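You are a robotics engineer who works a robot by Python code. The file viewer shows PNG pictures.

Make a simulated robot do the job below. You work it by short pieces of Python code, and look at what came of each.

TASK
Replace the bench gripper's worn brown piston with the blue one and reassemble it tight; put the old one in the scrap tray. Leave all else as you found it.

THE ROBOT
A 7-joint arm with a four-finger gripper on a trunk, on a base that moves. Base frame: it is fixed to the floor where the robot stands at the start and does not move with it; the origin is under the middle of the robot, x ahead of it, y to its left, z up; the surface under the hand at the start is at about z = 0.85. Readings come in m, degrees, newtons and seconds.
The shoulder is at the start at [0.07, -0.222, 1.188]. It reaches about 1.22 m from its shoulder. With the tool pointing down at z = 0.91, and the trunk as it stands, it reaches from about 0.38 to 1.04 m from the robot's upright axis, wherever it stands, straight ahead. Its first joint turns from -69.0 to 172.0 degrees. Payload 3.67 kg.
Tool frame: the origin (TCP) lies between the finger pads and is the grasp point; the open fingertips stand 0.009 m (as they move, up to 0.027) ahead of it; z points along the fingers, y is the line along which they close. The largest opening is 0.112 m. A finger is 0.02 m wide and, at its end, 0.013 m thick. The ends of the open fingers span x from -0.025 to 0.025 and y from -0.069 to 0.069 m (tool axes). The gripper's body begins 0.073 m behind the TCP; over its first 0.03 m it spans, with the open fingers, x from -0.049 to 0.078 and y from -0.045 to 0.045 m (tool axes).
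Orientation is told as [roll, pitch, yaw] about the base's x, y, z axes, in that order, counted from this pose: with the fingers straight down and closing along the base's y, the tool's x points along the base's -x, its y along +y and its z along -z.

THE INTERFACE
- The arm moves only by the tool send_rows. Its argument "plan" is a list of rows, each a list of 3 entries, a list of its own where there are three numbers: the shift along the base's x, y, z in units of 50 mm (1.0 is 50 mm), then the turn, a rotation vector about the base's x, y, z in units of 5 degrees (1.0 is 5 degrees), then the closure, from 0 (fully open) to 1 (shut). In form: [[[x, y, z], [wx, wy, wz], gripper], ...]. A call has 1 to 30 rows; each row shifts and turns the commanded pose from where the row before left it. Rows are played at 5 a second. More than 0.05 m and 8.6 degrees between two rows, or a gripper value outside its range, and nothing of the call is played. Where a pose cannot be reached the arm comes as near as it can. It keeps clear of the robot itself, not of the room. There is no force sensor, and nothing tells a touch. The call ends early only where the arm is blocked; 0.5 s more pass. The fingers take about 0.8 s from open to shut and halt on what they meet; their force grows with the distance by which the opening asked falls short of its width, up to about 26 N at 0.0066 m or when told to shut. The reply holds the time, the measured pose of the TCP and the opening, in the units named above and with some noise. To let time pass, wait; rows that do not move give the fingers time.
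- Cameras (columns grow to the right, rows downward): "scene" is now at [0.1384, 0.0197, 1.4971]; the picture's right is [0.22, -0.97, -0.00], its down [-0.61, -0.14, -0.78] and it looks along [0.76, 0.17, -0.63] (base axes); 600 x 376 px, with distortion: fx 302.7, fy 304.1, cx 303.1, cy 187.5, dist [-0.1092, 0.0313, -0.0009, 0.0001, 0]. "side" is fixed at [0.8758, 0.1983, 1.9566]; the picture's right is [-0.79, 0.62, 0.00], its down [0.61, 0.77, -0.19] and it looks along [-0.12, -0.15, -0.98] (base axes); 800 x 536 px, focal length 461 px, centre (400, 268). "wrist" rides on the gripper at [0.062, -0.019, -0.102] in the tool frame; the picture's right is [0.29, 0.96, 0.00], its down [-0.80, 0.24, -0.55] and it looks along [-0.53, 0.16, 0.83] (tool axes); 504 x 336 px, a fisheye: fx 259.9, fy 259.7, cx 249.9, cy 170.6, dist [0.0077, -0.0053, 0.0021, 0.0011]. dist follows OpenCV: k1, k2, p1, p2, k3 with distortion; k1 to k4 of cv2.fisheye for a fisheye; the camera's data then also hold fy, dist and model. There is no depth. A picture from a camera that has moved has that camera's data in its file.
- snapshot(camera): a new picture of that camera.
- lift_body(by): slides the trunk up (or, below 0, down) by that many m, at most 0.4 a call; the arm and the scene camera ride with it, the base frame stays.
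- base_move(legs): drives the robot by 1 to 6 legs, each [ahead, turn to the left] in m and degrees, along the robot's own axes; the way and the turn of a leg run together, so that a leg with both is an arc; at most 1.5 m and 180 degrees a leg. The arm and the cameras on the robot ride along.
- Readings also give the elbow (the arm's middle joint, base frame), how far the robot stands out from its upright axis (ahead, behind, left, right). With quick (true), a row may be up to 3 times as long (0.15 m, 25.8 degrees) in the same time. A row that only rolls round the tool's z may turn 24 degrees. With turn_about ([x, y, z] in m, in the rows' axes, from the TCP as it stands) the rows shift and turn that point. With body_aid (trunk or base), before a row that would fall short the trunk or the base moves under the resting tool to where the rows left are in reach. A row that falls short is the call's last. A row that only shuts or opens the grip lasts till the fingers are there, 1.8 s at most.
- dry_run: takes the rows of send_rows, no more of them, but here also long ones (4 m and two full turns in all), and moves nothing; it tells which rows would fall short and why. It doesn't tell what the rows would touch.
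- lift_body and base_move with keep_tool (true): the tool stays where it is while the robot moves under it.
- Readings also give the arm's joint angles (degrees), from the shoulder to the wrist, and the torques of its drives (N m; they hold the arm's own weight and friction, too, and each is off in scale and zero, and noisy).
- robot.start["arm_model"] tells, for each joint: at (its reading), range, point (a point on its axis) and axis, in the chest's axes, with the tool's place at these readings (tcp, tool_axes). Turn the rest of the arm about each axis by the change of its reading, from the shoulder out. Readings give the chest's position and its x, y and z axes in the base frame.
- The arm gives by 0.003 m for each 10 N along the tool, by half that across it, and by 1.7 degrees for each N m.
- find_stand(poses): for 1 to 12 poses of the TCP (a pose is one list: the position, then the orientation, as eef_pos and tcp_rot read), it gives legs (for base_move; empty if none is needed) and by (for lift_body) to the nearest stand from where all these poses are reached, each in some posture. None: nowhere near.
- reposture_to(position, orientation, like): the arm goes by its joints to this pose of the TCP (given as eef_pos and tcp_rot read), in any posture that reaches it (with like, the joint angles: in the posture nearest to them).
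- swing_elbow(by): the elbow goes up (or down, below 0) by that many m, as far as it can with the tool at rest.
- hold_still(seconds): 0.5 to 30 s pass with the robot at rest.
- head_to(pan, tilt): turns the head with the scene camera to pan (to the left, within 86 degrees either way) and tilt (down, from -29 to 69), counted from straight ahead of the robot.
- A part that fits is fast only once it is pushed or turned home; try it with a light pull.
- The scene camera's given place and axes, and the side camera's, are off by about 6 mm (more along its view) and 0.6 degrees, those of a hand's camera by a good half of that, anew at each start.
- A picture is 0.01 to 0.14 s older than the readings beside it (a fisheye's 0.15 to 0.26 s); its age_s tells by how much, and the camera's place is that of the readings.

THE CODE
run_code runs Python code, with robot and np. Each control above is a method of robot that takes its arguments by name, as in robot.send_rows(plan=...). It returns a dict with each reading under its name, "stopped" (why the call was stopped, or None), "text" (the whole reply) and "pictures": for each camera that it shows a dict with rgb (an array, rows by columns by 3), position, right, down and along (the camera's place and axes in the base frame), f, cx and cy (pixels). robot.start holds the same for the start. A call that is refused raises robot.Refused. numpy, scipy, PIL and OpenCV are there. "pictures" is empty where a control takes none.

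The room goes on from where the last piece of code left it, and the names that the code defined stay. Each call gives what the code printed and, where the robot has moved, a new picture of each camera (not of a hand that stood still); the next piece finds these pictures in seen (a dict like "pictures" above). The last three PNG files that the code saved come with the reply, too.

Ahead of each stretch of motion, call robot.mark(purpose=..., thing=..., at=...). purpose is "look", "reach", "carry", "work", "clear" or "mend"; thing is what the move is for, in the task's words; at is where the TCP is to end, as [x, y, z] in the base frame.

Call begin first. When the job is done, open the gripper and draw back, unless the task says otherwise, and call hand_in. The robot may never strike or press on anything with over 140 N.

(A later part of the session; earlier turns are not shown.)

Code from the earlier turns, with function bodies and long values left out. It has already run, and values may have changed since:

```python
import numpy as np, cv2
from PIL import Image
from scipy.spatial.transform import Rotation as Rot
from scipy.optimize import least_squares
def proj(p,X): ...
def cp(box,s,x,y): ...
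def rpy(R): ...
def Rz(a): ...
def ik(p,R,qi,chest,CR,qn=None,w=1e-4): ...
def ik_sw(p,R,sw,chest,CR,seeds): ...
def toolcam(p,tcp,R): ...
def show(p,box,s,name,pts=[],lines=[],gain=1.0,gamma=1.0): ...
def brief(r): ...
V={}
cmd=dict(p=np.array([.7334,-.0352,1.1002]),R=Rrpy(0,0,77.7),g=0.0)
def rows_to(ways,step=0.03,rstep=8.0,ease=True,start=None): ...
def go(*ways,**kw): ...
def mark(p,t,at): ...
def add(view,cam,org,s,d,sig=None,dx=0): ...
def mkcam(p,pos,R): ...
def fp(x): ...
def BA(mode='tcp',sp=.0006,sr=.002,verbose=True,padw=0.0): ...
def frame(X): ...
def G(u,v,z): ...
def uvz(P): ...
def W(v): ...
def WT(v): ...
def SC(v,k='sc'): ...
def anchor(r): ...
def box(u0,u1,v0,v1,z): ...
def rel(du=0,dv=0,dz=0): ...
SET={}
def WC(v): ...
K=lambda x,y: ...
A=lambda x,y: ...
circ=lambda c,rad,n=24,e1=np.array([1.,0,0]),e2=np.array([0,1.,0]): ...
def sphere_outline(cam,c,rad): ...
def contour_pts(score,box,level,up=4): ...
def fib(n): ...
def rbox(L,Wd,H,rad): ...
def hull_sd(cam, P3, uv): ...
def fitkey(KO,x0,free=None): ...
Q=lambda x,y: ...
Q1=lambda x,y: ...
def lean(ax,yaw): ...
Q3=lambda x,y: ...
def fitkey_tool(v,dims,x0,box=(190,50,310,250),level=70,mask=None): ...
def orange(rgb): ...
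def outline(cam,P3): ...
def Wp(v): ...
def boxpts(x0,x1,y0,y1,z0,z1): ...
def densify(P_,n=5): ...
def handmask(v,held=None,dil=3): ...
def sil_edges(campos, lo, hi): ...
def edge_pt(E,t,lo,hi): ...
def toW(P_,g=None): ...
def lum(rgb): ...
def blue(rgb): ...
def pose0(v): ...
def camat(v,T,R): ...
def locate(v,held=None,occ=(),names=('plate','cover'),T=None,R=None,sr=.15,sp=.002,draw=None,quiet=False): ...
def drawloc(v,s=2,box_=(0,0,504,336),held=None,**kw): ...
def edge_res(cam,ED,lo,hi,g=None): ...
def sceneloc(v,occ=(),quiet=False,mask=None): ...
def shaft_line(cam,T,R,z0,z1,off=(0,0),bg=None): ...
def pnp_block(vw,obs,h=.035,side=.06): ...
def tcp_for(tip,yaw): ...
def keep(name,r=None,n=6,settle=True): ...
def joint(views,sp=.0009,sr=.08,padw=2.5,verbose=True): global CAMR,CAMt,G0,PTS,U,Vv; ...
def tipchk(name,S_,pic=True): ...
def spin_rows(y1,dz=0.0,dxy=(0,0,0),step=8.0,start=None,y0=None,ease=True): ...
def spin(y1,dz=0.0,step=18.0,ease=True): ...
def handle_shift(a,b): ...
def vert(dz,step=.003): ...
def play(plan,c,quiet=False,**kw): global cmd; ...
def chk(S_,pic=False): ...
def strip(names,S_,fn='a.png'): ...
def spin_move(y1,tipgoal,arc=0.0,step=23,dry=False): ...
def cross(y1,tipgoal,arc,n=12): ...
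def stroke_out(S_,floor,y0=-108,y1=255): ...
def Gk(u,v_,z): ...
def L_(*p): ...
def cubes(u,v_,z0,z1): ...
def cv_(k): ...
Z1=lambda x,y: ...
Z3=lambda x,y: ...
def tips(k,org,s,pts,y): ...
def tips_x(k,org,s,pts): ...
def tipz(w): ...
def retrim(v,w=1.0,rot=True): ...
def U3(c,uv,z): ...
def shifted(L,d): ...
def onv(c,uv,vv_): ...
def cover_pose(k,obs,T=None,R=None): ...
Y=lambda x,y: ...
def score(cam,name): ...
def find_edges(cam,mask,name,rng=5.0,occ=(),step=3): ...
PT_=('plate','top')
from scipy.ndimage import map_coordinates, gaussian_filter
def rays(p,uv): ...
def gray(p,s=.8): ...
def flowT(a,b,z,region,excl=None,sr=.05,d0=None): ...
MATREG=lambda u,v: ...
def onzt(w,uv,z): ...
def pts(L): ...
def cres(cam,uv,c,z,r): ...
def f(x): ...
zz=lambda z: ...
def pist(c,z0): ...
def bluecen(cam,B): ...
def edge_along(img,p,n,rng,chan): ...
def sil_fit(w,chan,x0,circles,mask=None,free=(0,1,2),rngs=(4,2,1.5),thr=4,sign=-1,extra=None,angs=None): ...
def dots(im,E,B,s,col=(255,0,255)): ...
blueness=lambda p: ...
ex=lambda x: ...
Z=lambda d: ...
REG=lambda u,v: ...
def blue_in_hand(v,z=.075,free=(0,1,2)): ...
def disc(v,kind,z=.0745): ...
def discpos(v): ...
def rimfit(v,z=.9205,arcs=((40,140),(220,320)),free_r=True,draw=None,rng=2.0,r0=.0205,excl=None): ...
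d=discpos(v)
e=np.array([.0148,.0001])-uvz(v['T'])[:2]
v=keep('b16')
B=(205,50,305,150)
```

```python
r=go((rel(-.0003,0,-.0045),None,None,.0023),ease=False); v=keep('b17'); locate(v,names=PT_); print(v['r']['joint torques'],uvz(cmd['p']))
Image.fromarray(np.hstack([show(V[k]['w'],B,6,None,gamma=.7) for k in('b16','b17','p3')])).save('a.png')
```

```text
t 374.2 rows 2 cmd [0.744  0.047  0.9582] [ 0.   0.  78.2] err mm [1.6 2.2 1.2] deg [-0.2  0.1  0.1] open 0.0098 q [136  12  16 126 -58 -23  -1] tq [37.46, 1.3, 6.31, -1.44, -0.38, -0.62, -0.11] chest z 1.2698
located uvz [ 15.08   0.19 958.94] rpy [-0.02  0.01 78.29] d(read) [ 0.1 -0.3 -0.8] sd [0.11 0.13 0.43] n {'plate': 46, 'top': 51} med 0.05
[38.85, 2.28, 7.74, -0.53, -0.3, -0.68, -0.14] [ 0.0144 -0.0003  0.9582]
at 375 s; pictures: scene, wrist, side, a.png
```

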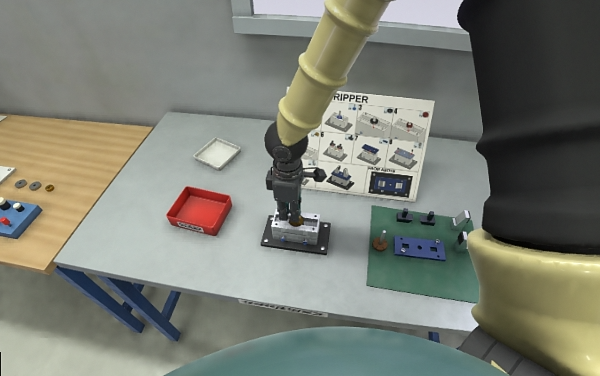

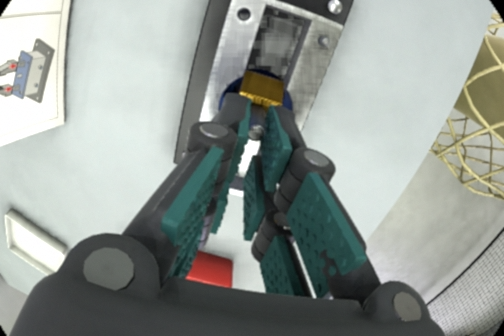

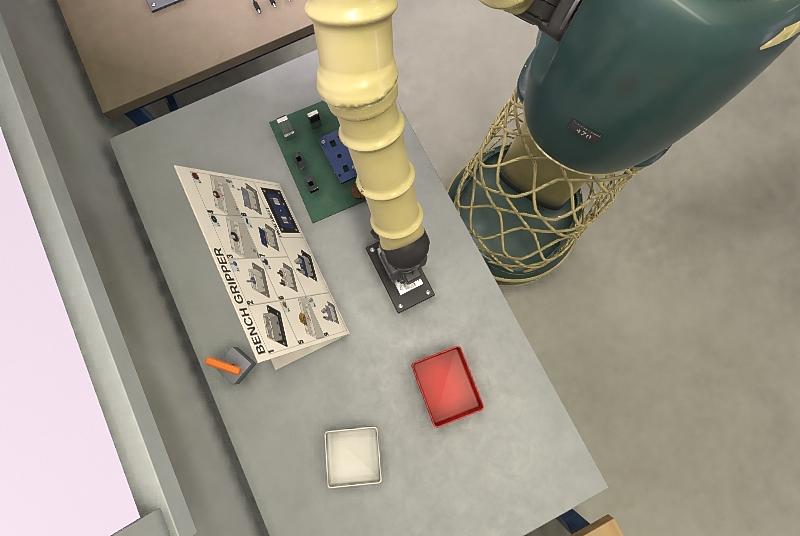

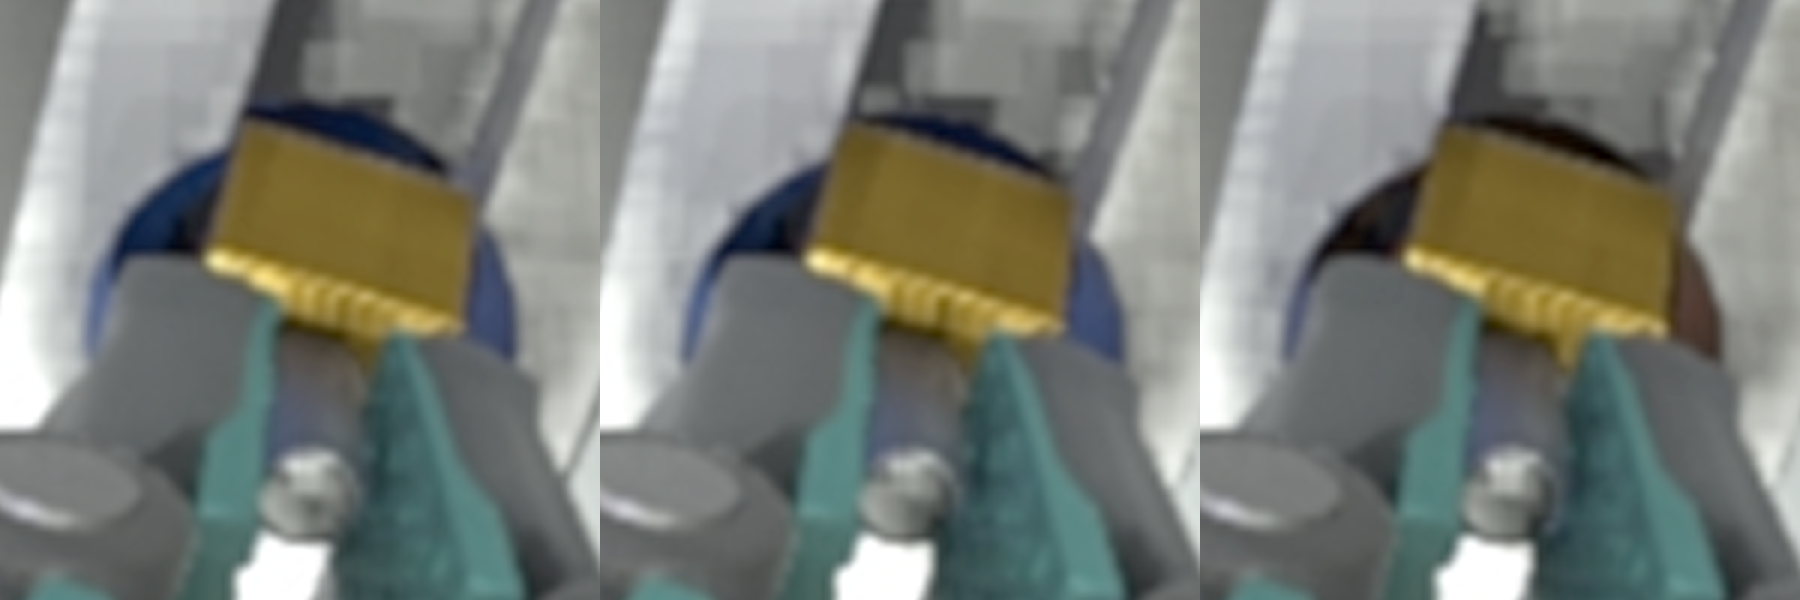

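```python
mark('work','blue piston',G(.0147,0,.9505))
p=cmd['p'].copy(); p[2]=.9468
r=go((p,None,None,.003),ease=False); v=keep('b18'); locate(v,names=PT_); print(v['r']['joint torques'],uvz(cmd['p']))
Image.fromarray(np.hstack([show(V[k]['w'],B,8,None,gamma=.7) for k in('b18','p2')])).save('a.png')
```

```text
t 375.7 rows 4 cmd [0.744  0.047  0.9468] [ 0.   0.  78.2] err mm [1.3 0.7 3.8] deg [-0.3 -0.  -0. ] open 0.0098 q [136  12  16 126 -59 -22   0] tq [34.19, 2.03, 4.45, 2.08, -0.48, -0.38, -0.15] chest z 1.2692
located uvz [ 14.51   0.36 950.95] rpy [-0.09  0.22 78.25] d(read) [0.1 0.1 0. ] sd [0.1  0.11 0.4 ] n {'plate': 46, 'top': 52} med 0.06
[34.75, 2.44, 4.44, -0.36, -0.38, -0.52, -0.01] [ 0.0144 -0.0003  0.9468]
at 376 s; pictures: scene, wrist, side, a.png
```

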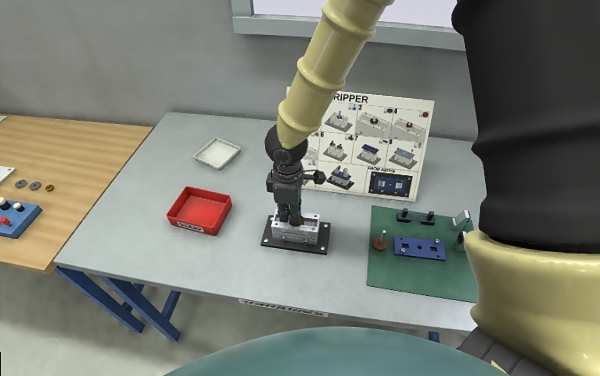

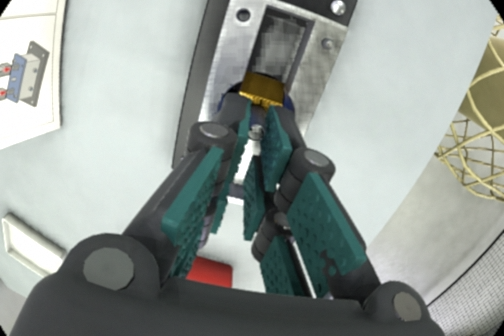

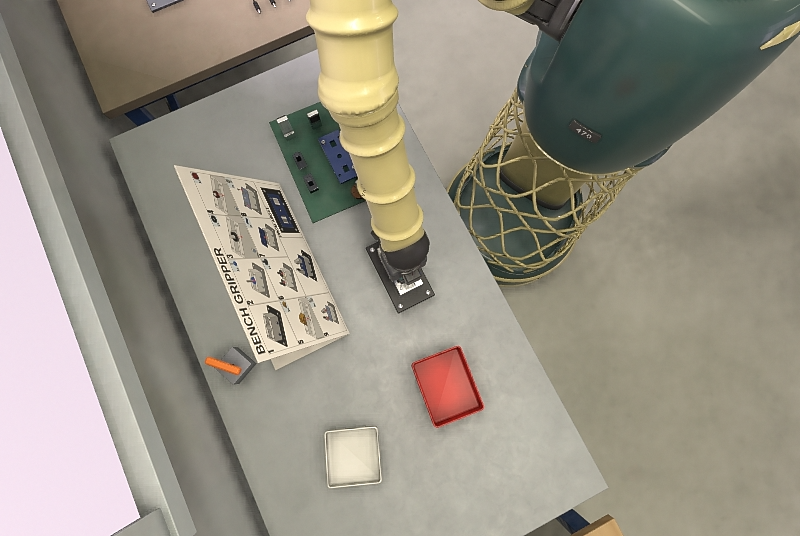

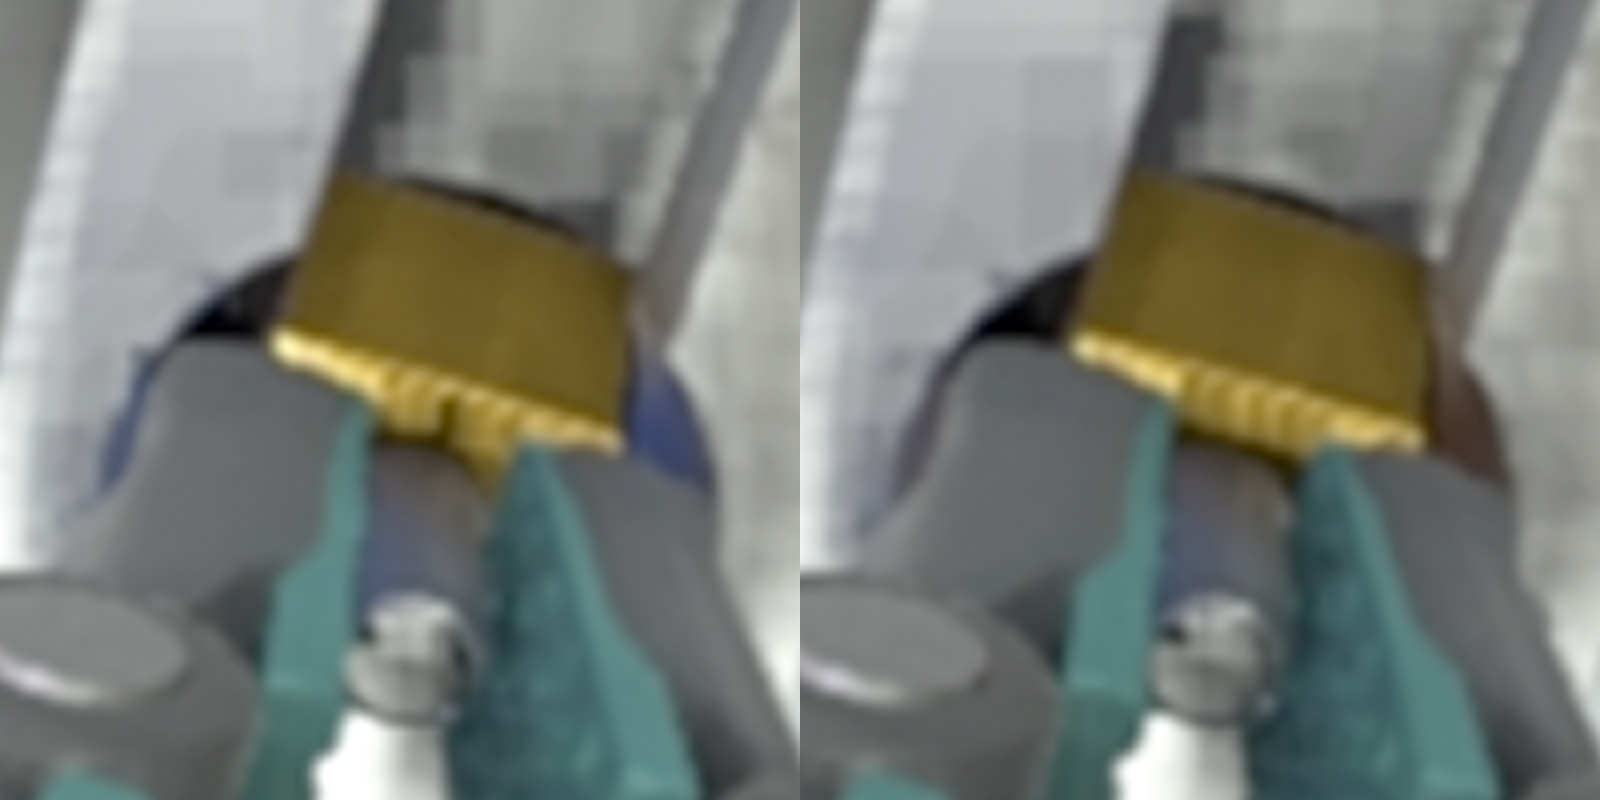

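```python
for k in ['j2','j3','j4','j5','j6','j7','j9','j10','j11','j12','j13','j14']:
    print(k,np.round(uvz(V[k]['cmd']['p'])*1e3,1),V[k]['r']['opening'],np.round(uvz(pose0(V[k])[0])*1e3,1),np.round(uvz(V[k]['T'])*1e3,1) if 'T' in V[k] else None)
print(SET['jL'],SET['jR'])
mark('clear','blue piston',G(.0147,0,.98))
p=cmd['p'].copy(); p[2]=.9505
r=go((p,None,None),(None,None,.80),(G(.0144,-.0003,.98),None,.72,.015),ease=False); v=keep('b19'); locate(v,names=PT_)
B=(200,40,320,160)
Image.fromarray(np.hstack([show(V[k]['w'],B,7,None,gamma=.8) for k in('b19','p0')])).save('a.png')
B=(180,30,340,230)
ims=[show(V[k]['w'],B,3,None,gamma=.7) for k in('j2','j3','j4','j6','j10','j11','j13','j14')]
Image.fromarray(np.vstack([np.hstack(ims[:4]),np.hstack(ims[4:])])).save('b.png')
```

```text
j2 [-53.5   1.4 957. ] 0.0123 [-53.1  -0.4 957.1] [-53.9  -0.7 956.7]
j3 [-53.5   1.4 965. ] 0.0123 [-52.8   0.3 965.2] [-53.2   0.2 965.1]
j4 [ -85.    5. 1005.] 0.0123 [ -84.6    4.2 1006.1] [ -85.     4.2 1005.3]
j5 [-385.   100.   903.2] 0.0123 [-383.7   99.   905.2] None
j6 [-385.   100.   903.2] 0.0316 [-385.1   99.   903.3] None
j7 [-385.  100.  945.] 0.0316 [-385.7   99.6  944.4] None
j9 [ 53.5  -0.  957. ] 0.0244 [ 55.4   1.  957.3] [ 53.7   0.4 957.2]
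j10 [ 53.5  -0.3 957. ] 0.0119 [ 54.7  -0.2 957.4] [ 54.7  -0.2 957.7]
j11 [ 53.5  -0.3 981. ] 0.0119 [ 54.8  -1.  982.1] [ 54.8  -1.2 980.3]
j12 [-280.   100.   903.8] 0.0119 [-278.9   99.7  905.3] None
j13 [-280.   100.   903.8] 0.0313 [-279.1  100.2  904.9] None
j14 [-280.  100.  945.] 0.0313 [-278.9   99.2  944.7] None
{'p': array([ 0.7822, -0.2617,  0.9038]), 'R': array([[-0.2038, -0.979 ,  0.    ],
       [-0.979 ,  0.2038,  0.    ],
       [ 0.    ,  0.    , -1.    ]]), 'g': 1.0} {'p': array([ 0.7608, -0.3645,  0.9032]), 'R': array([[-0.2038, -0.979 ,  0.    ],
       [-0.979 ,  0.2038,  0.    ],
       [ 0.    ,  0.    , -1.    ]]), 'g': 1.0}
t 377.7 rows 4 cmd [0.744 0.047 0.98 ] [ 0.   0.  78.2] err mm [0.5 0.6 2.4] deg [-0.3  0.1 -0. ] open 0.031 q [139  14  17 127 -57 -26  -2] tq [36.8, 1.54, 6.42, 0.44, -0.31, -0.7, -0.07] chest z 1.2677
located uvz [ 14.79  -0.43 980.98] rpy [ 0.03  0.24 78.23] d(read) [-0.2 -0.6 -1.4] sd [0.12 0.17 0.14] n {'plate': 61, 'top': 79} med 0.13
at 378 s; pictures: scene, wrist, side, a.png, b.png
```

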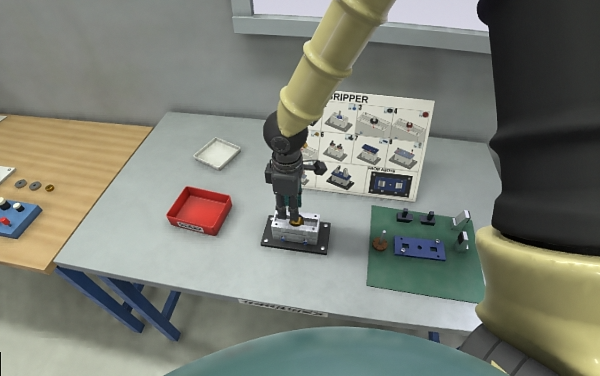

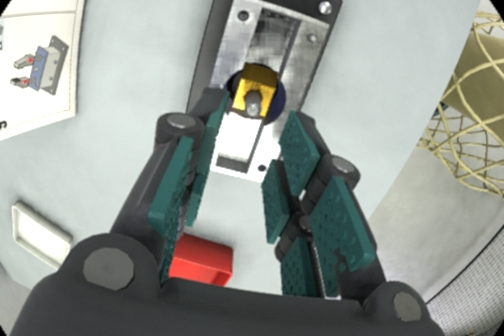

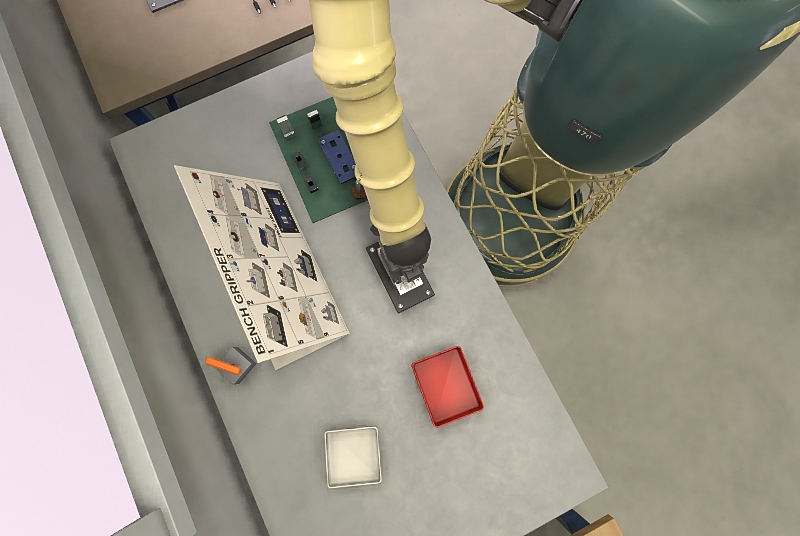

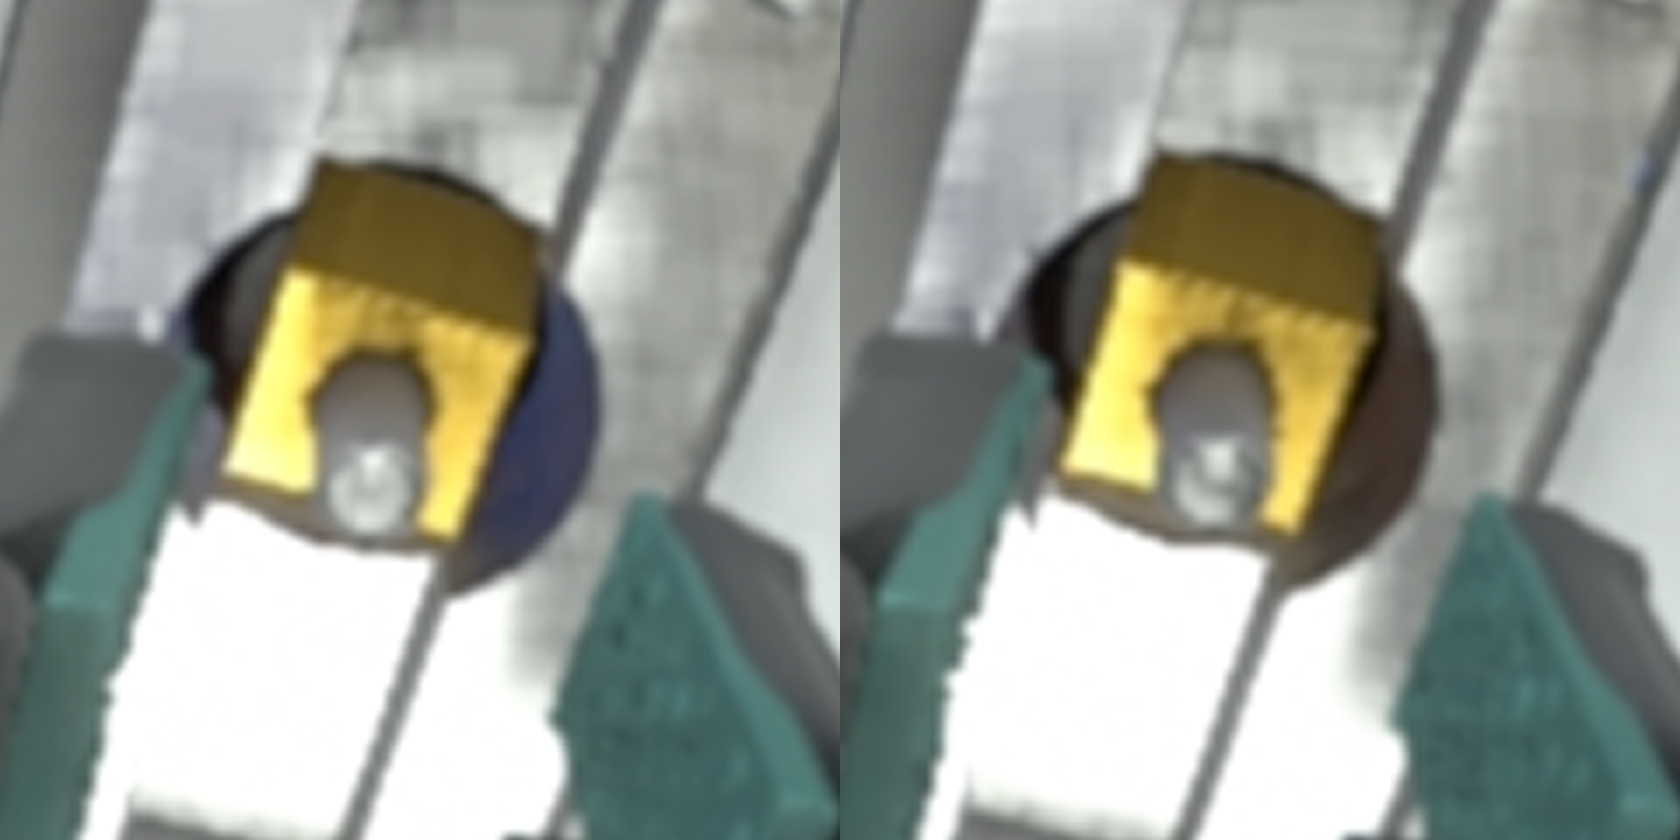

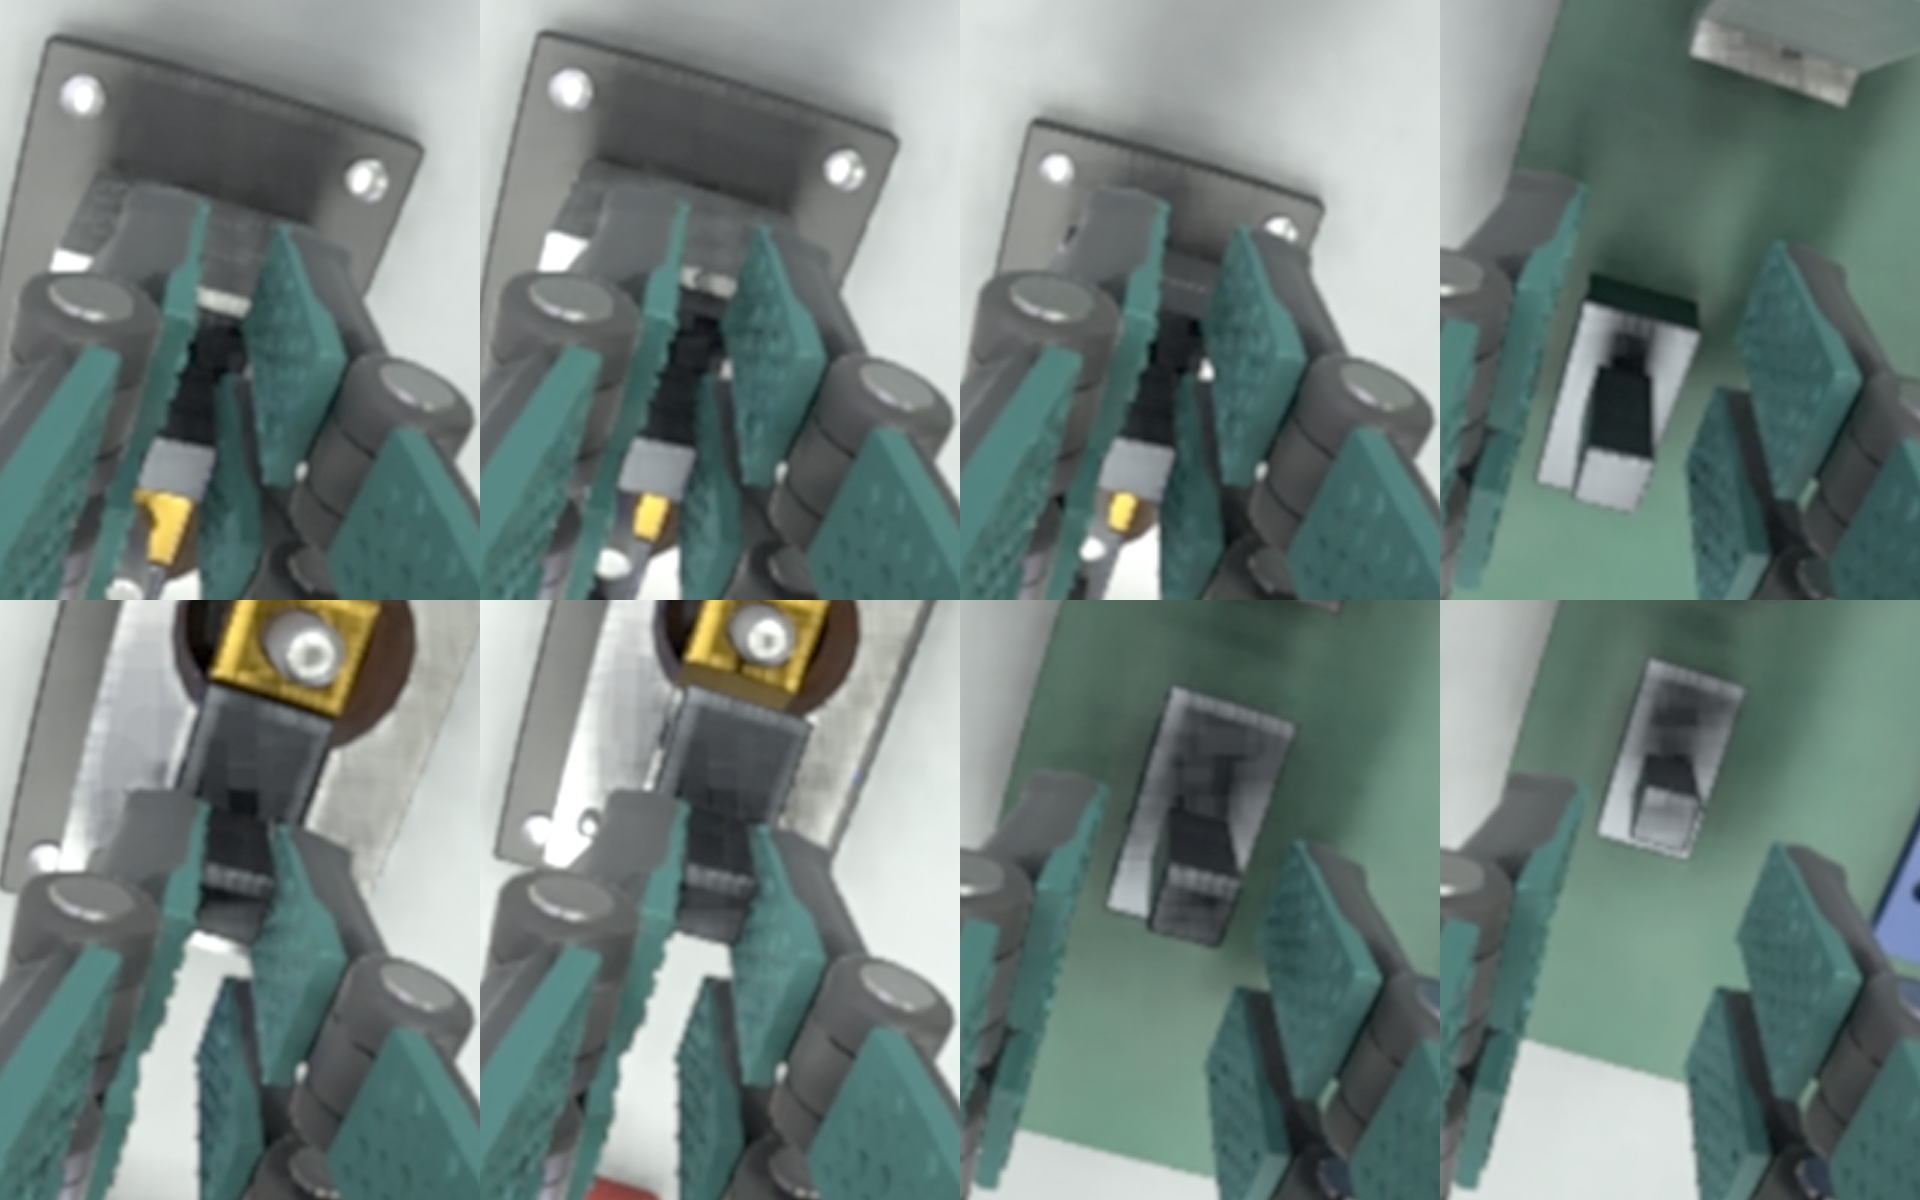

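```python
mark('reach','left jaw',G(-.28,.10,.9045))
r=go((G(-.03,.02,.985),None,None,.03),(G(-.24,.09,.972),None,None,.045),(G(-.28,.10,.94),None,None,.028),(G(-.28,.10,.9045),None,.76,.015))
v=keep('j15')
def segfit(cam,segs,x0,mask=None,free=(0,1,3),rngs=(4,2,1.2),thr=4,step=.0012,chan=None,prior=None):
    """segs: 3-D segments in the part's frame (axes as cam's frame); x = (x,y,z,yaw,rx,ry)"""
    x=np.zeros(6); x[:len(x0)]=x0; ch=gaussian_filter(cam['rgb'].astype(float).mean(2) if chan is None else chan,.5)
    X=lambda x,P:np.asarray(P,float)@Rot.from_rotvec([x[4],x[5],x[3]]).as_matrix().T+x[:3]
    for rng in rngs:
        PP,DD,EE=[],[],[]
        for a,b in segs:
            a=np.array(a,float); b=np.array(b,float); L=np.linalg.norm(b-a); d=(b-a)/L
            for s in np.arange(step/2,L,step):
                P=a+d*s; p,q=proj(cam,X(x,[P,P+d*.001])); t_=(q-p)/np.linalg.norm(q-p); n=np.array([-t_[1],t_[0]])
                if not(4<p[0]<499 and 4<p[1]<331): continue
                if mask is not None and any(mask[int(round(k[1])),int(round(k[0]))] for k in(p-n*1.5,p,p+n*1.5)): continue
                t,g=edge_along(None,p,n,rng,ch); g=np.abs(g); i=np.argmax(np.where(np.abs(t)<=rng,g,-1))
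                if g[i]<thr or abs(t[i])>=rng: continue
                PP.append(P); DD.append(d); EE.append(p+n*(t[i]+.125*(g[i-1]-g[i+1])/(g[i-1]-2*g[i]+g[i+1])))
        PP,DD,EE=map(np.array,(PP,DD,EE)); fr=list(free)
        def f(y):
            z=x.copy(); z[fr]=y; p=proj(cam,X(z,PP)); q=proj(cam,X(z,PP+DD*.001)); t=q-p; t/=np.linalg.norm(t,axis=1)[:,None]
            return np.r_[((EE-p)[:,1]*t[:,0]-(EE-p)[:,0]*t[:,1])/.3,prior(z) if prior else []]
        s=least_squares(f,x[fr],x_scale=1e-3,loss='cauchy'); x[fr]=s.x
    return x,EE,[X(x,sg) for sg in segs],float(np.median(np.abs(s.fun)))*.3
def fm(x): return np.r_[np.round(x[:3]*1e3,2),np.round(np.degrees(x[3:]),2)].tolist()
w=WT(V['j13']); B=(180,30)
for z in(.0355,.0365,.0375): print(z,[onzt(w,cp(B,3,a-960,b-600),z)[:2].tolist() for a,b in[(1172,684),(1296,724),(1106,908)]])
print([onzt(w,cp(B,3,a-960,b-600),.0107)[:2].tolist() for a,b in[(1168,866),(1240,884),(1220,947),(1147,930)]])
B=(200,45,320,165)
Image.fromarray(np.hstack([show(V[k]['w'],B,7,None,gamma=.7) for k in('j15','j13')])).save('a.png')
x=flowT(V['j13'],v,.868,lambda u,v:(u<-.27)&(u>-.40)&(v>.08)&(v<.12))
```

```text
t 381.2 rows 13 cmd [ 0.7822 -0.2617  0.9045] [ 0.   0.  78.2] err mm [0.4 0.6 0.8] deg [ 0.2  0.1 -0. ] open 0.027 q [143  39 -11 125 -73 -23 -24] tq [30.78, -17.44, 6.27, 0.94, -0.24, -0.28, -0.04] chest z 1.2685
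0.0355 [[42.5, -10.9], [42.4, 11.1], [-0.7, -10.7]]
0.0365 [[42.4, -10.9], [42.2, 11.3], [-1.2, -10.6]]
0.0375 [[42.3, -10.8], [42.1, 11.5], [-1.7, -10.6]]
[[20.0, -4.7], [20.4, 6.4], [9.4, 6.9], [9.0, -4.8]]
moved uvz mm [ 0.85 -0.45  1.82] asked [0.  0.  0.7] rot [0.12 0.03 0.19] n 3105 res 0.58
at 382 s; pictures: scene, wrist, side, a.png
```

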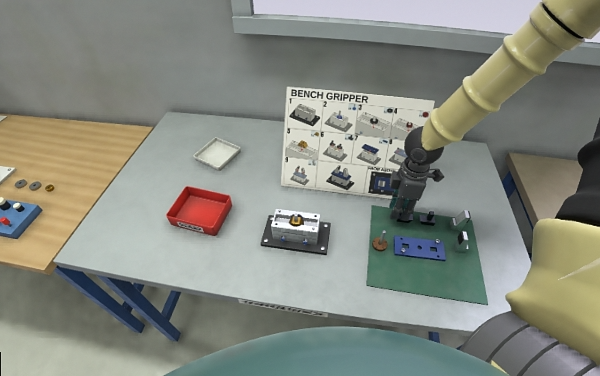

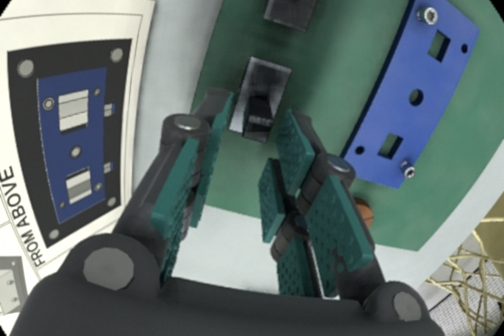

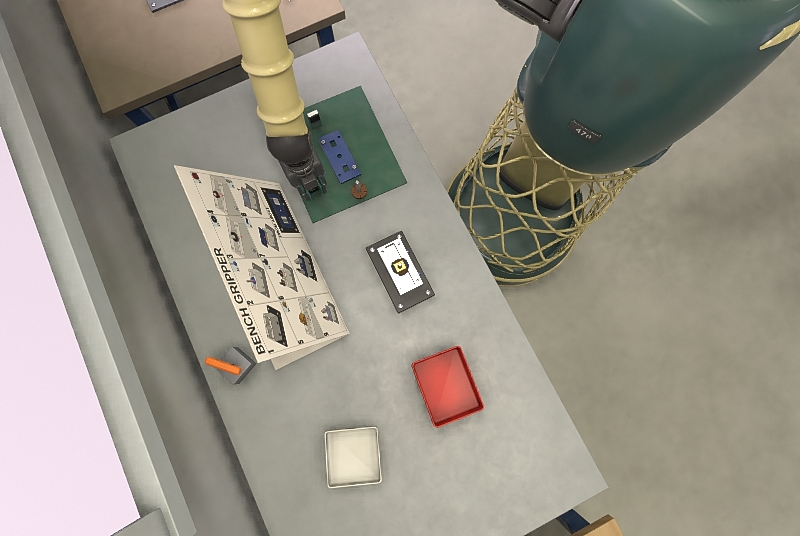

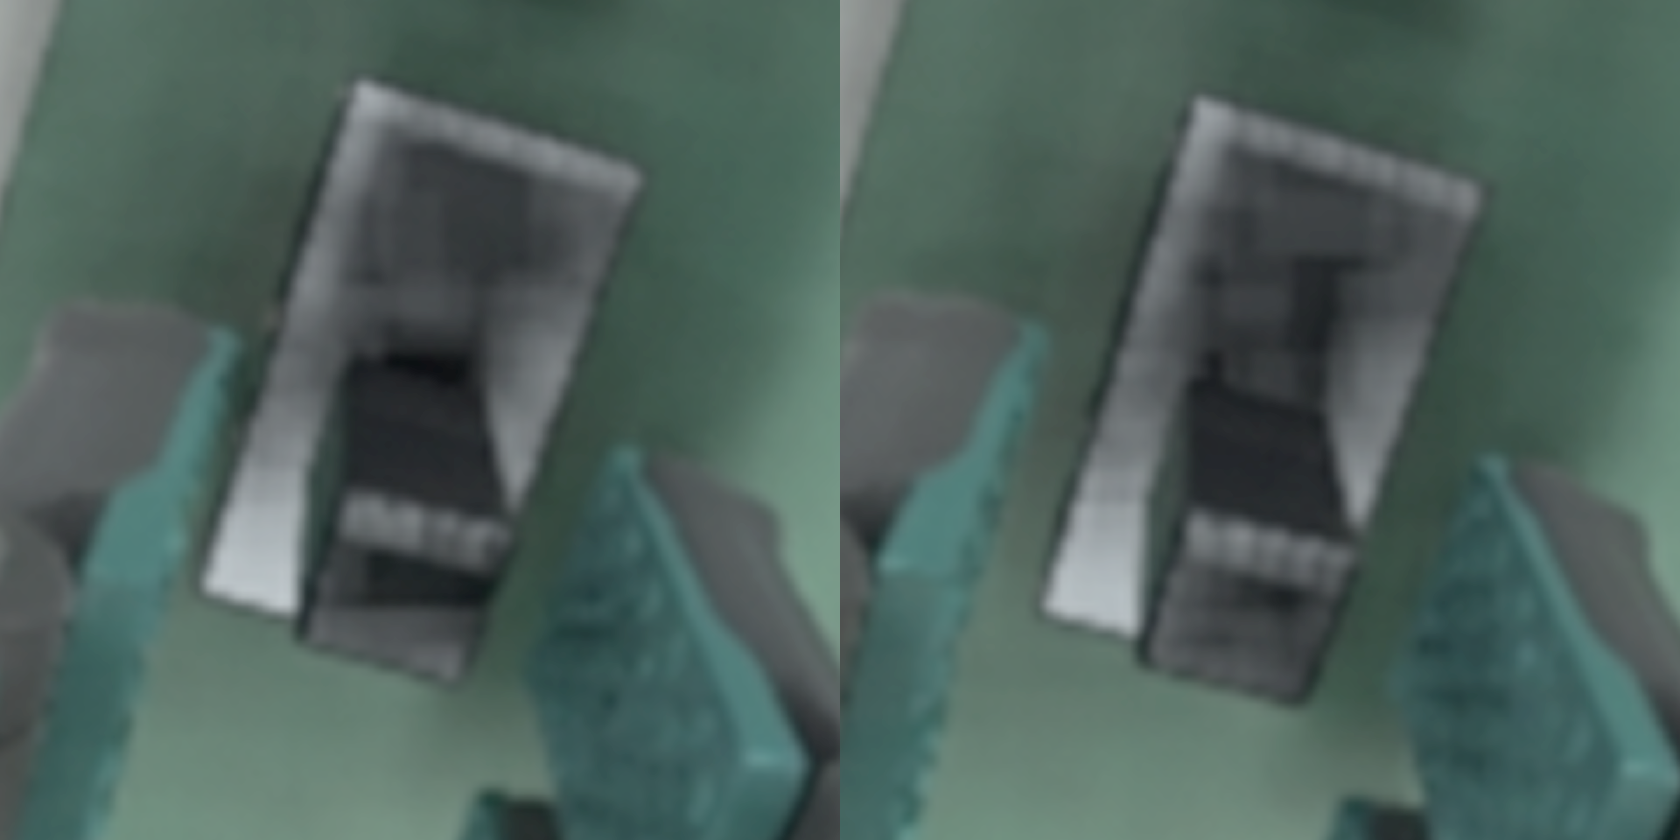

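```python
JL=[([.0274,-.01105,0],[.0274,.01105,0]),([.0274,-.01105,0],[-.0162,-.01105,0]),([.0274,.01105,0],[.002,.01105,0])]
def jawfit(v,x0,segs=JL,mask=True,free=(0,1,3),name=None,B=(200,40,320,170)):
    w=WT(v); x,E,L,med=segfit(w,segs,x0,mask=handmask(v,None) if mask is True else mask,free=free); print('jaw',fm(x),len(E),round(med,2))
    return x,dots(show(w,B,6,None,gamma=.7,lines=L),E,B,6)
x13,i1=jawfit(V['j13'],[.015,0,.0362],mask=None); x15,i2=jawfit(V['j15'],[.016,0,.0375],mask=None)
r=go((rel(-.0009,.0003,-.0008),None,.80),(None,None,1.0),ease=False)
v=keep('j16'); print(v['r']['opening']); x16,i3=jawfit(v,[.015,0,.0365]); x12,i4=jawfit(V['j12'],[.015,0,.0362])
Image.fromarray(np.vstack([np.hstack([i1,i2]),np.hstack([i3,i4])])).save('a.png')
mark('carry','left jaw',G(.0535,0,.957))
r=go((rel(dz=.03),None,None,.015),(G(-.24,.09,.99),None,None,.03),(G(-.02,.03,1.015),None,None,.045),(G(.05,.003,1.008),None,None,.03),(G(.0540,0,.99),None,None,.012),(G(.0540,-.0002,.9765),None,None,.006))
v=keep('j17'); locate(v,names=PT_); x17,i5=jawfit(v,[.015,0,.0365]); x11,i6=jawfit(V['j11'],[.015,0,.0362])
Image.fromarray(np.hstack([i5,i6])).save('b.png')
```

```text
jaw [14.64, 0.62, 36.2, -0.1, 0.0, 0.0] 75 0.14
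jaw [15.63, 0.18, 37.5, 0.06, 0.0, 0.0] 75 0.12
t 382.3 rows 2 cmd [ 0.7823 -0.2626  0.9037] [ 0.   0.  78.2] err mm [1.1 2.4 1.2] deg [ 0.  0. -0.] open 0.0121 q [142  39 -11 125 -73 -23 -24] tq [28.13, -16.84, 5.01, 0.01, -0.52, -0.85, -0.03] chest z 1.2686
0.0121
jaw [14.3, 0.09, 36.5, 0.25, 0.0, 0.0] 42 0.1
jaw [14.52, -0.11, 36.2, 0.05, 0.0, 0.0] 42 0.08
t 387.1 rows 20 cmd [0.7521 0.0857 0.9765] [ 0.   0.  78.2] err mm [2.2 1.4 1.4] deg [-0.1  0.  -0. ] open 0.0121 q [136  11  20 123 -54 -27  -2] tq [39.51, 3.46, 6.33, -0.35, -0.15, -0.79, -0.08] chest z 1.2686
located uvz [ 55.63  -0.1  977.43] rpy [ 0.08 -0.01 78.32] d(read) [-0.2  0.   0. ] sd [0.42 1.96 0.2 ] n {'plate': 69, 'top': 72} med 0.12
jaw [14.33, 0.31, 36.5, 0.08, 0.0, 0.0] 44 0.12
jaw [14.57, 0.33, 36.2, -0.58, 0.0, 0.0] 44 0.14
at 388 s; pictures: scene, wrist, side, a.png, b.png
```

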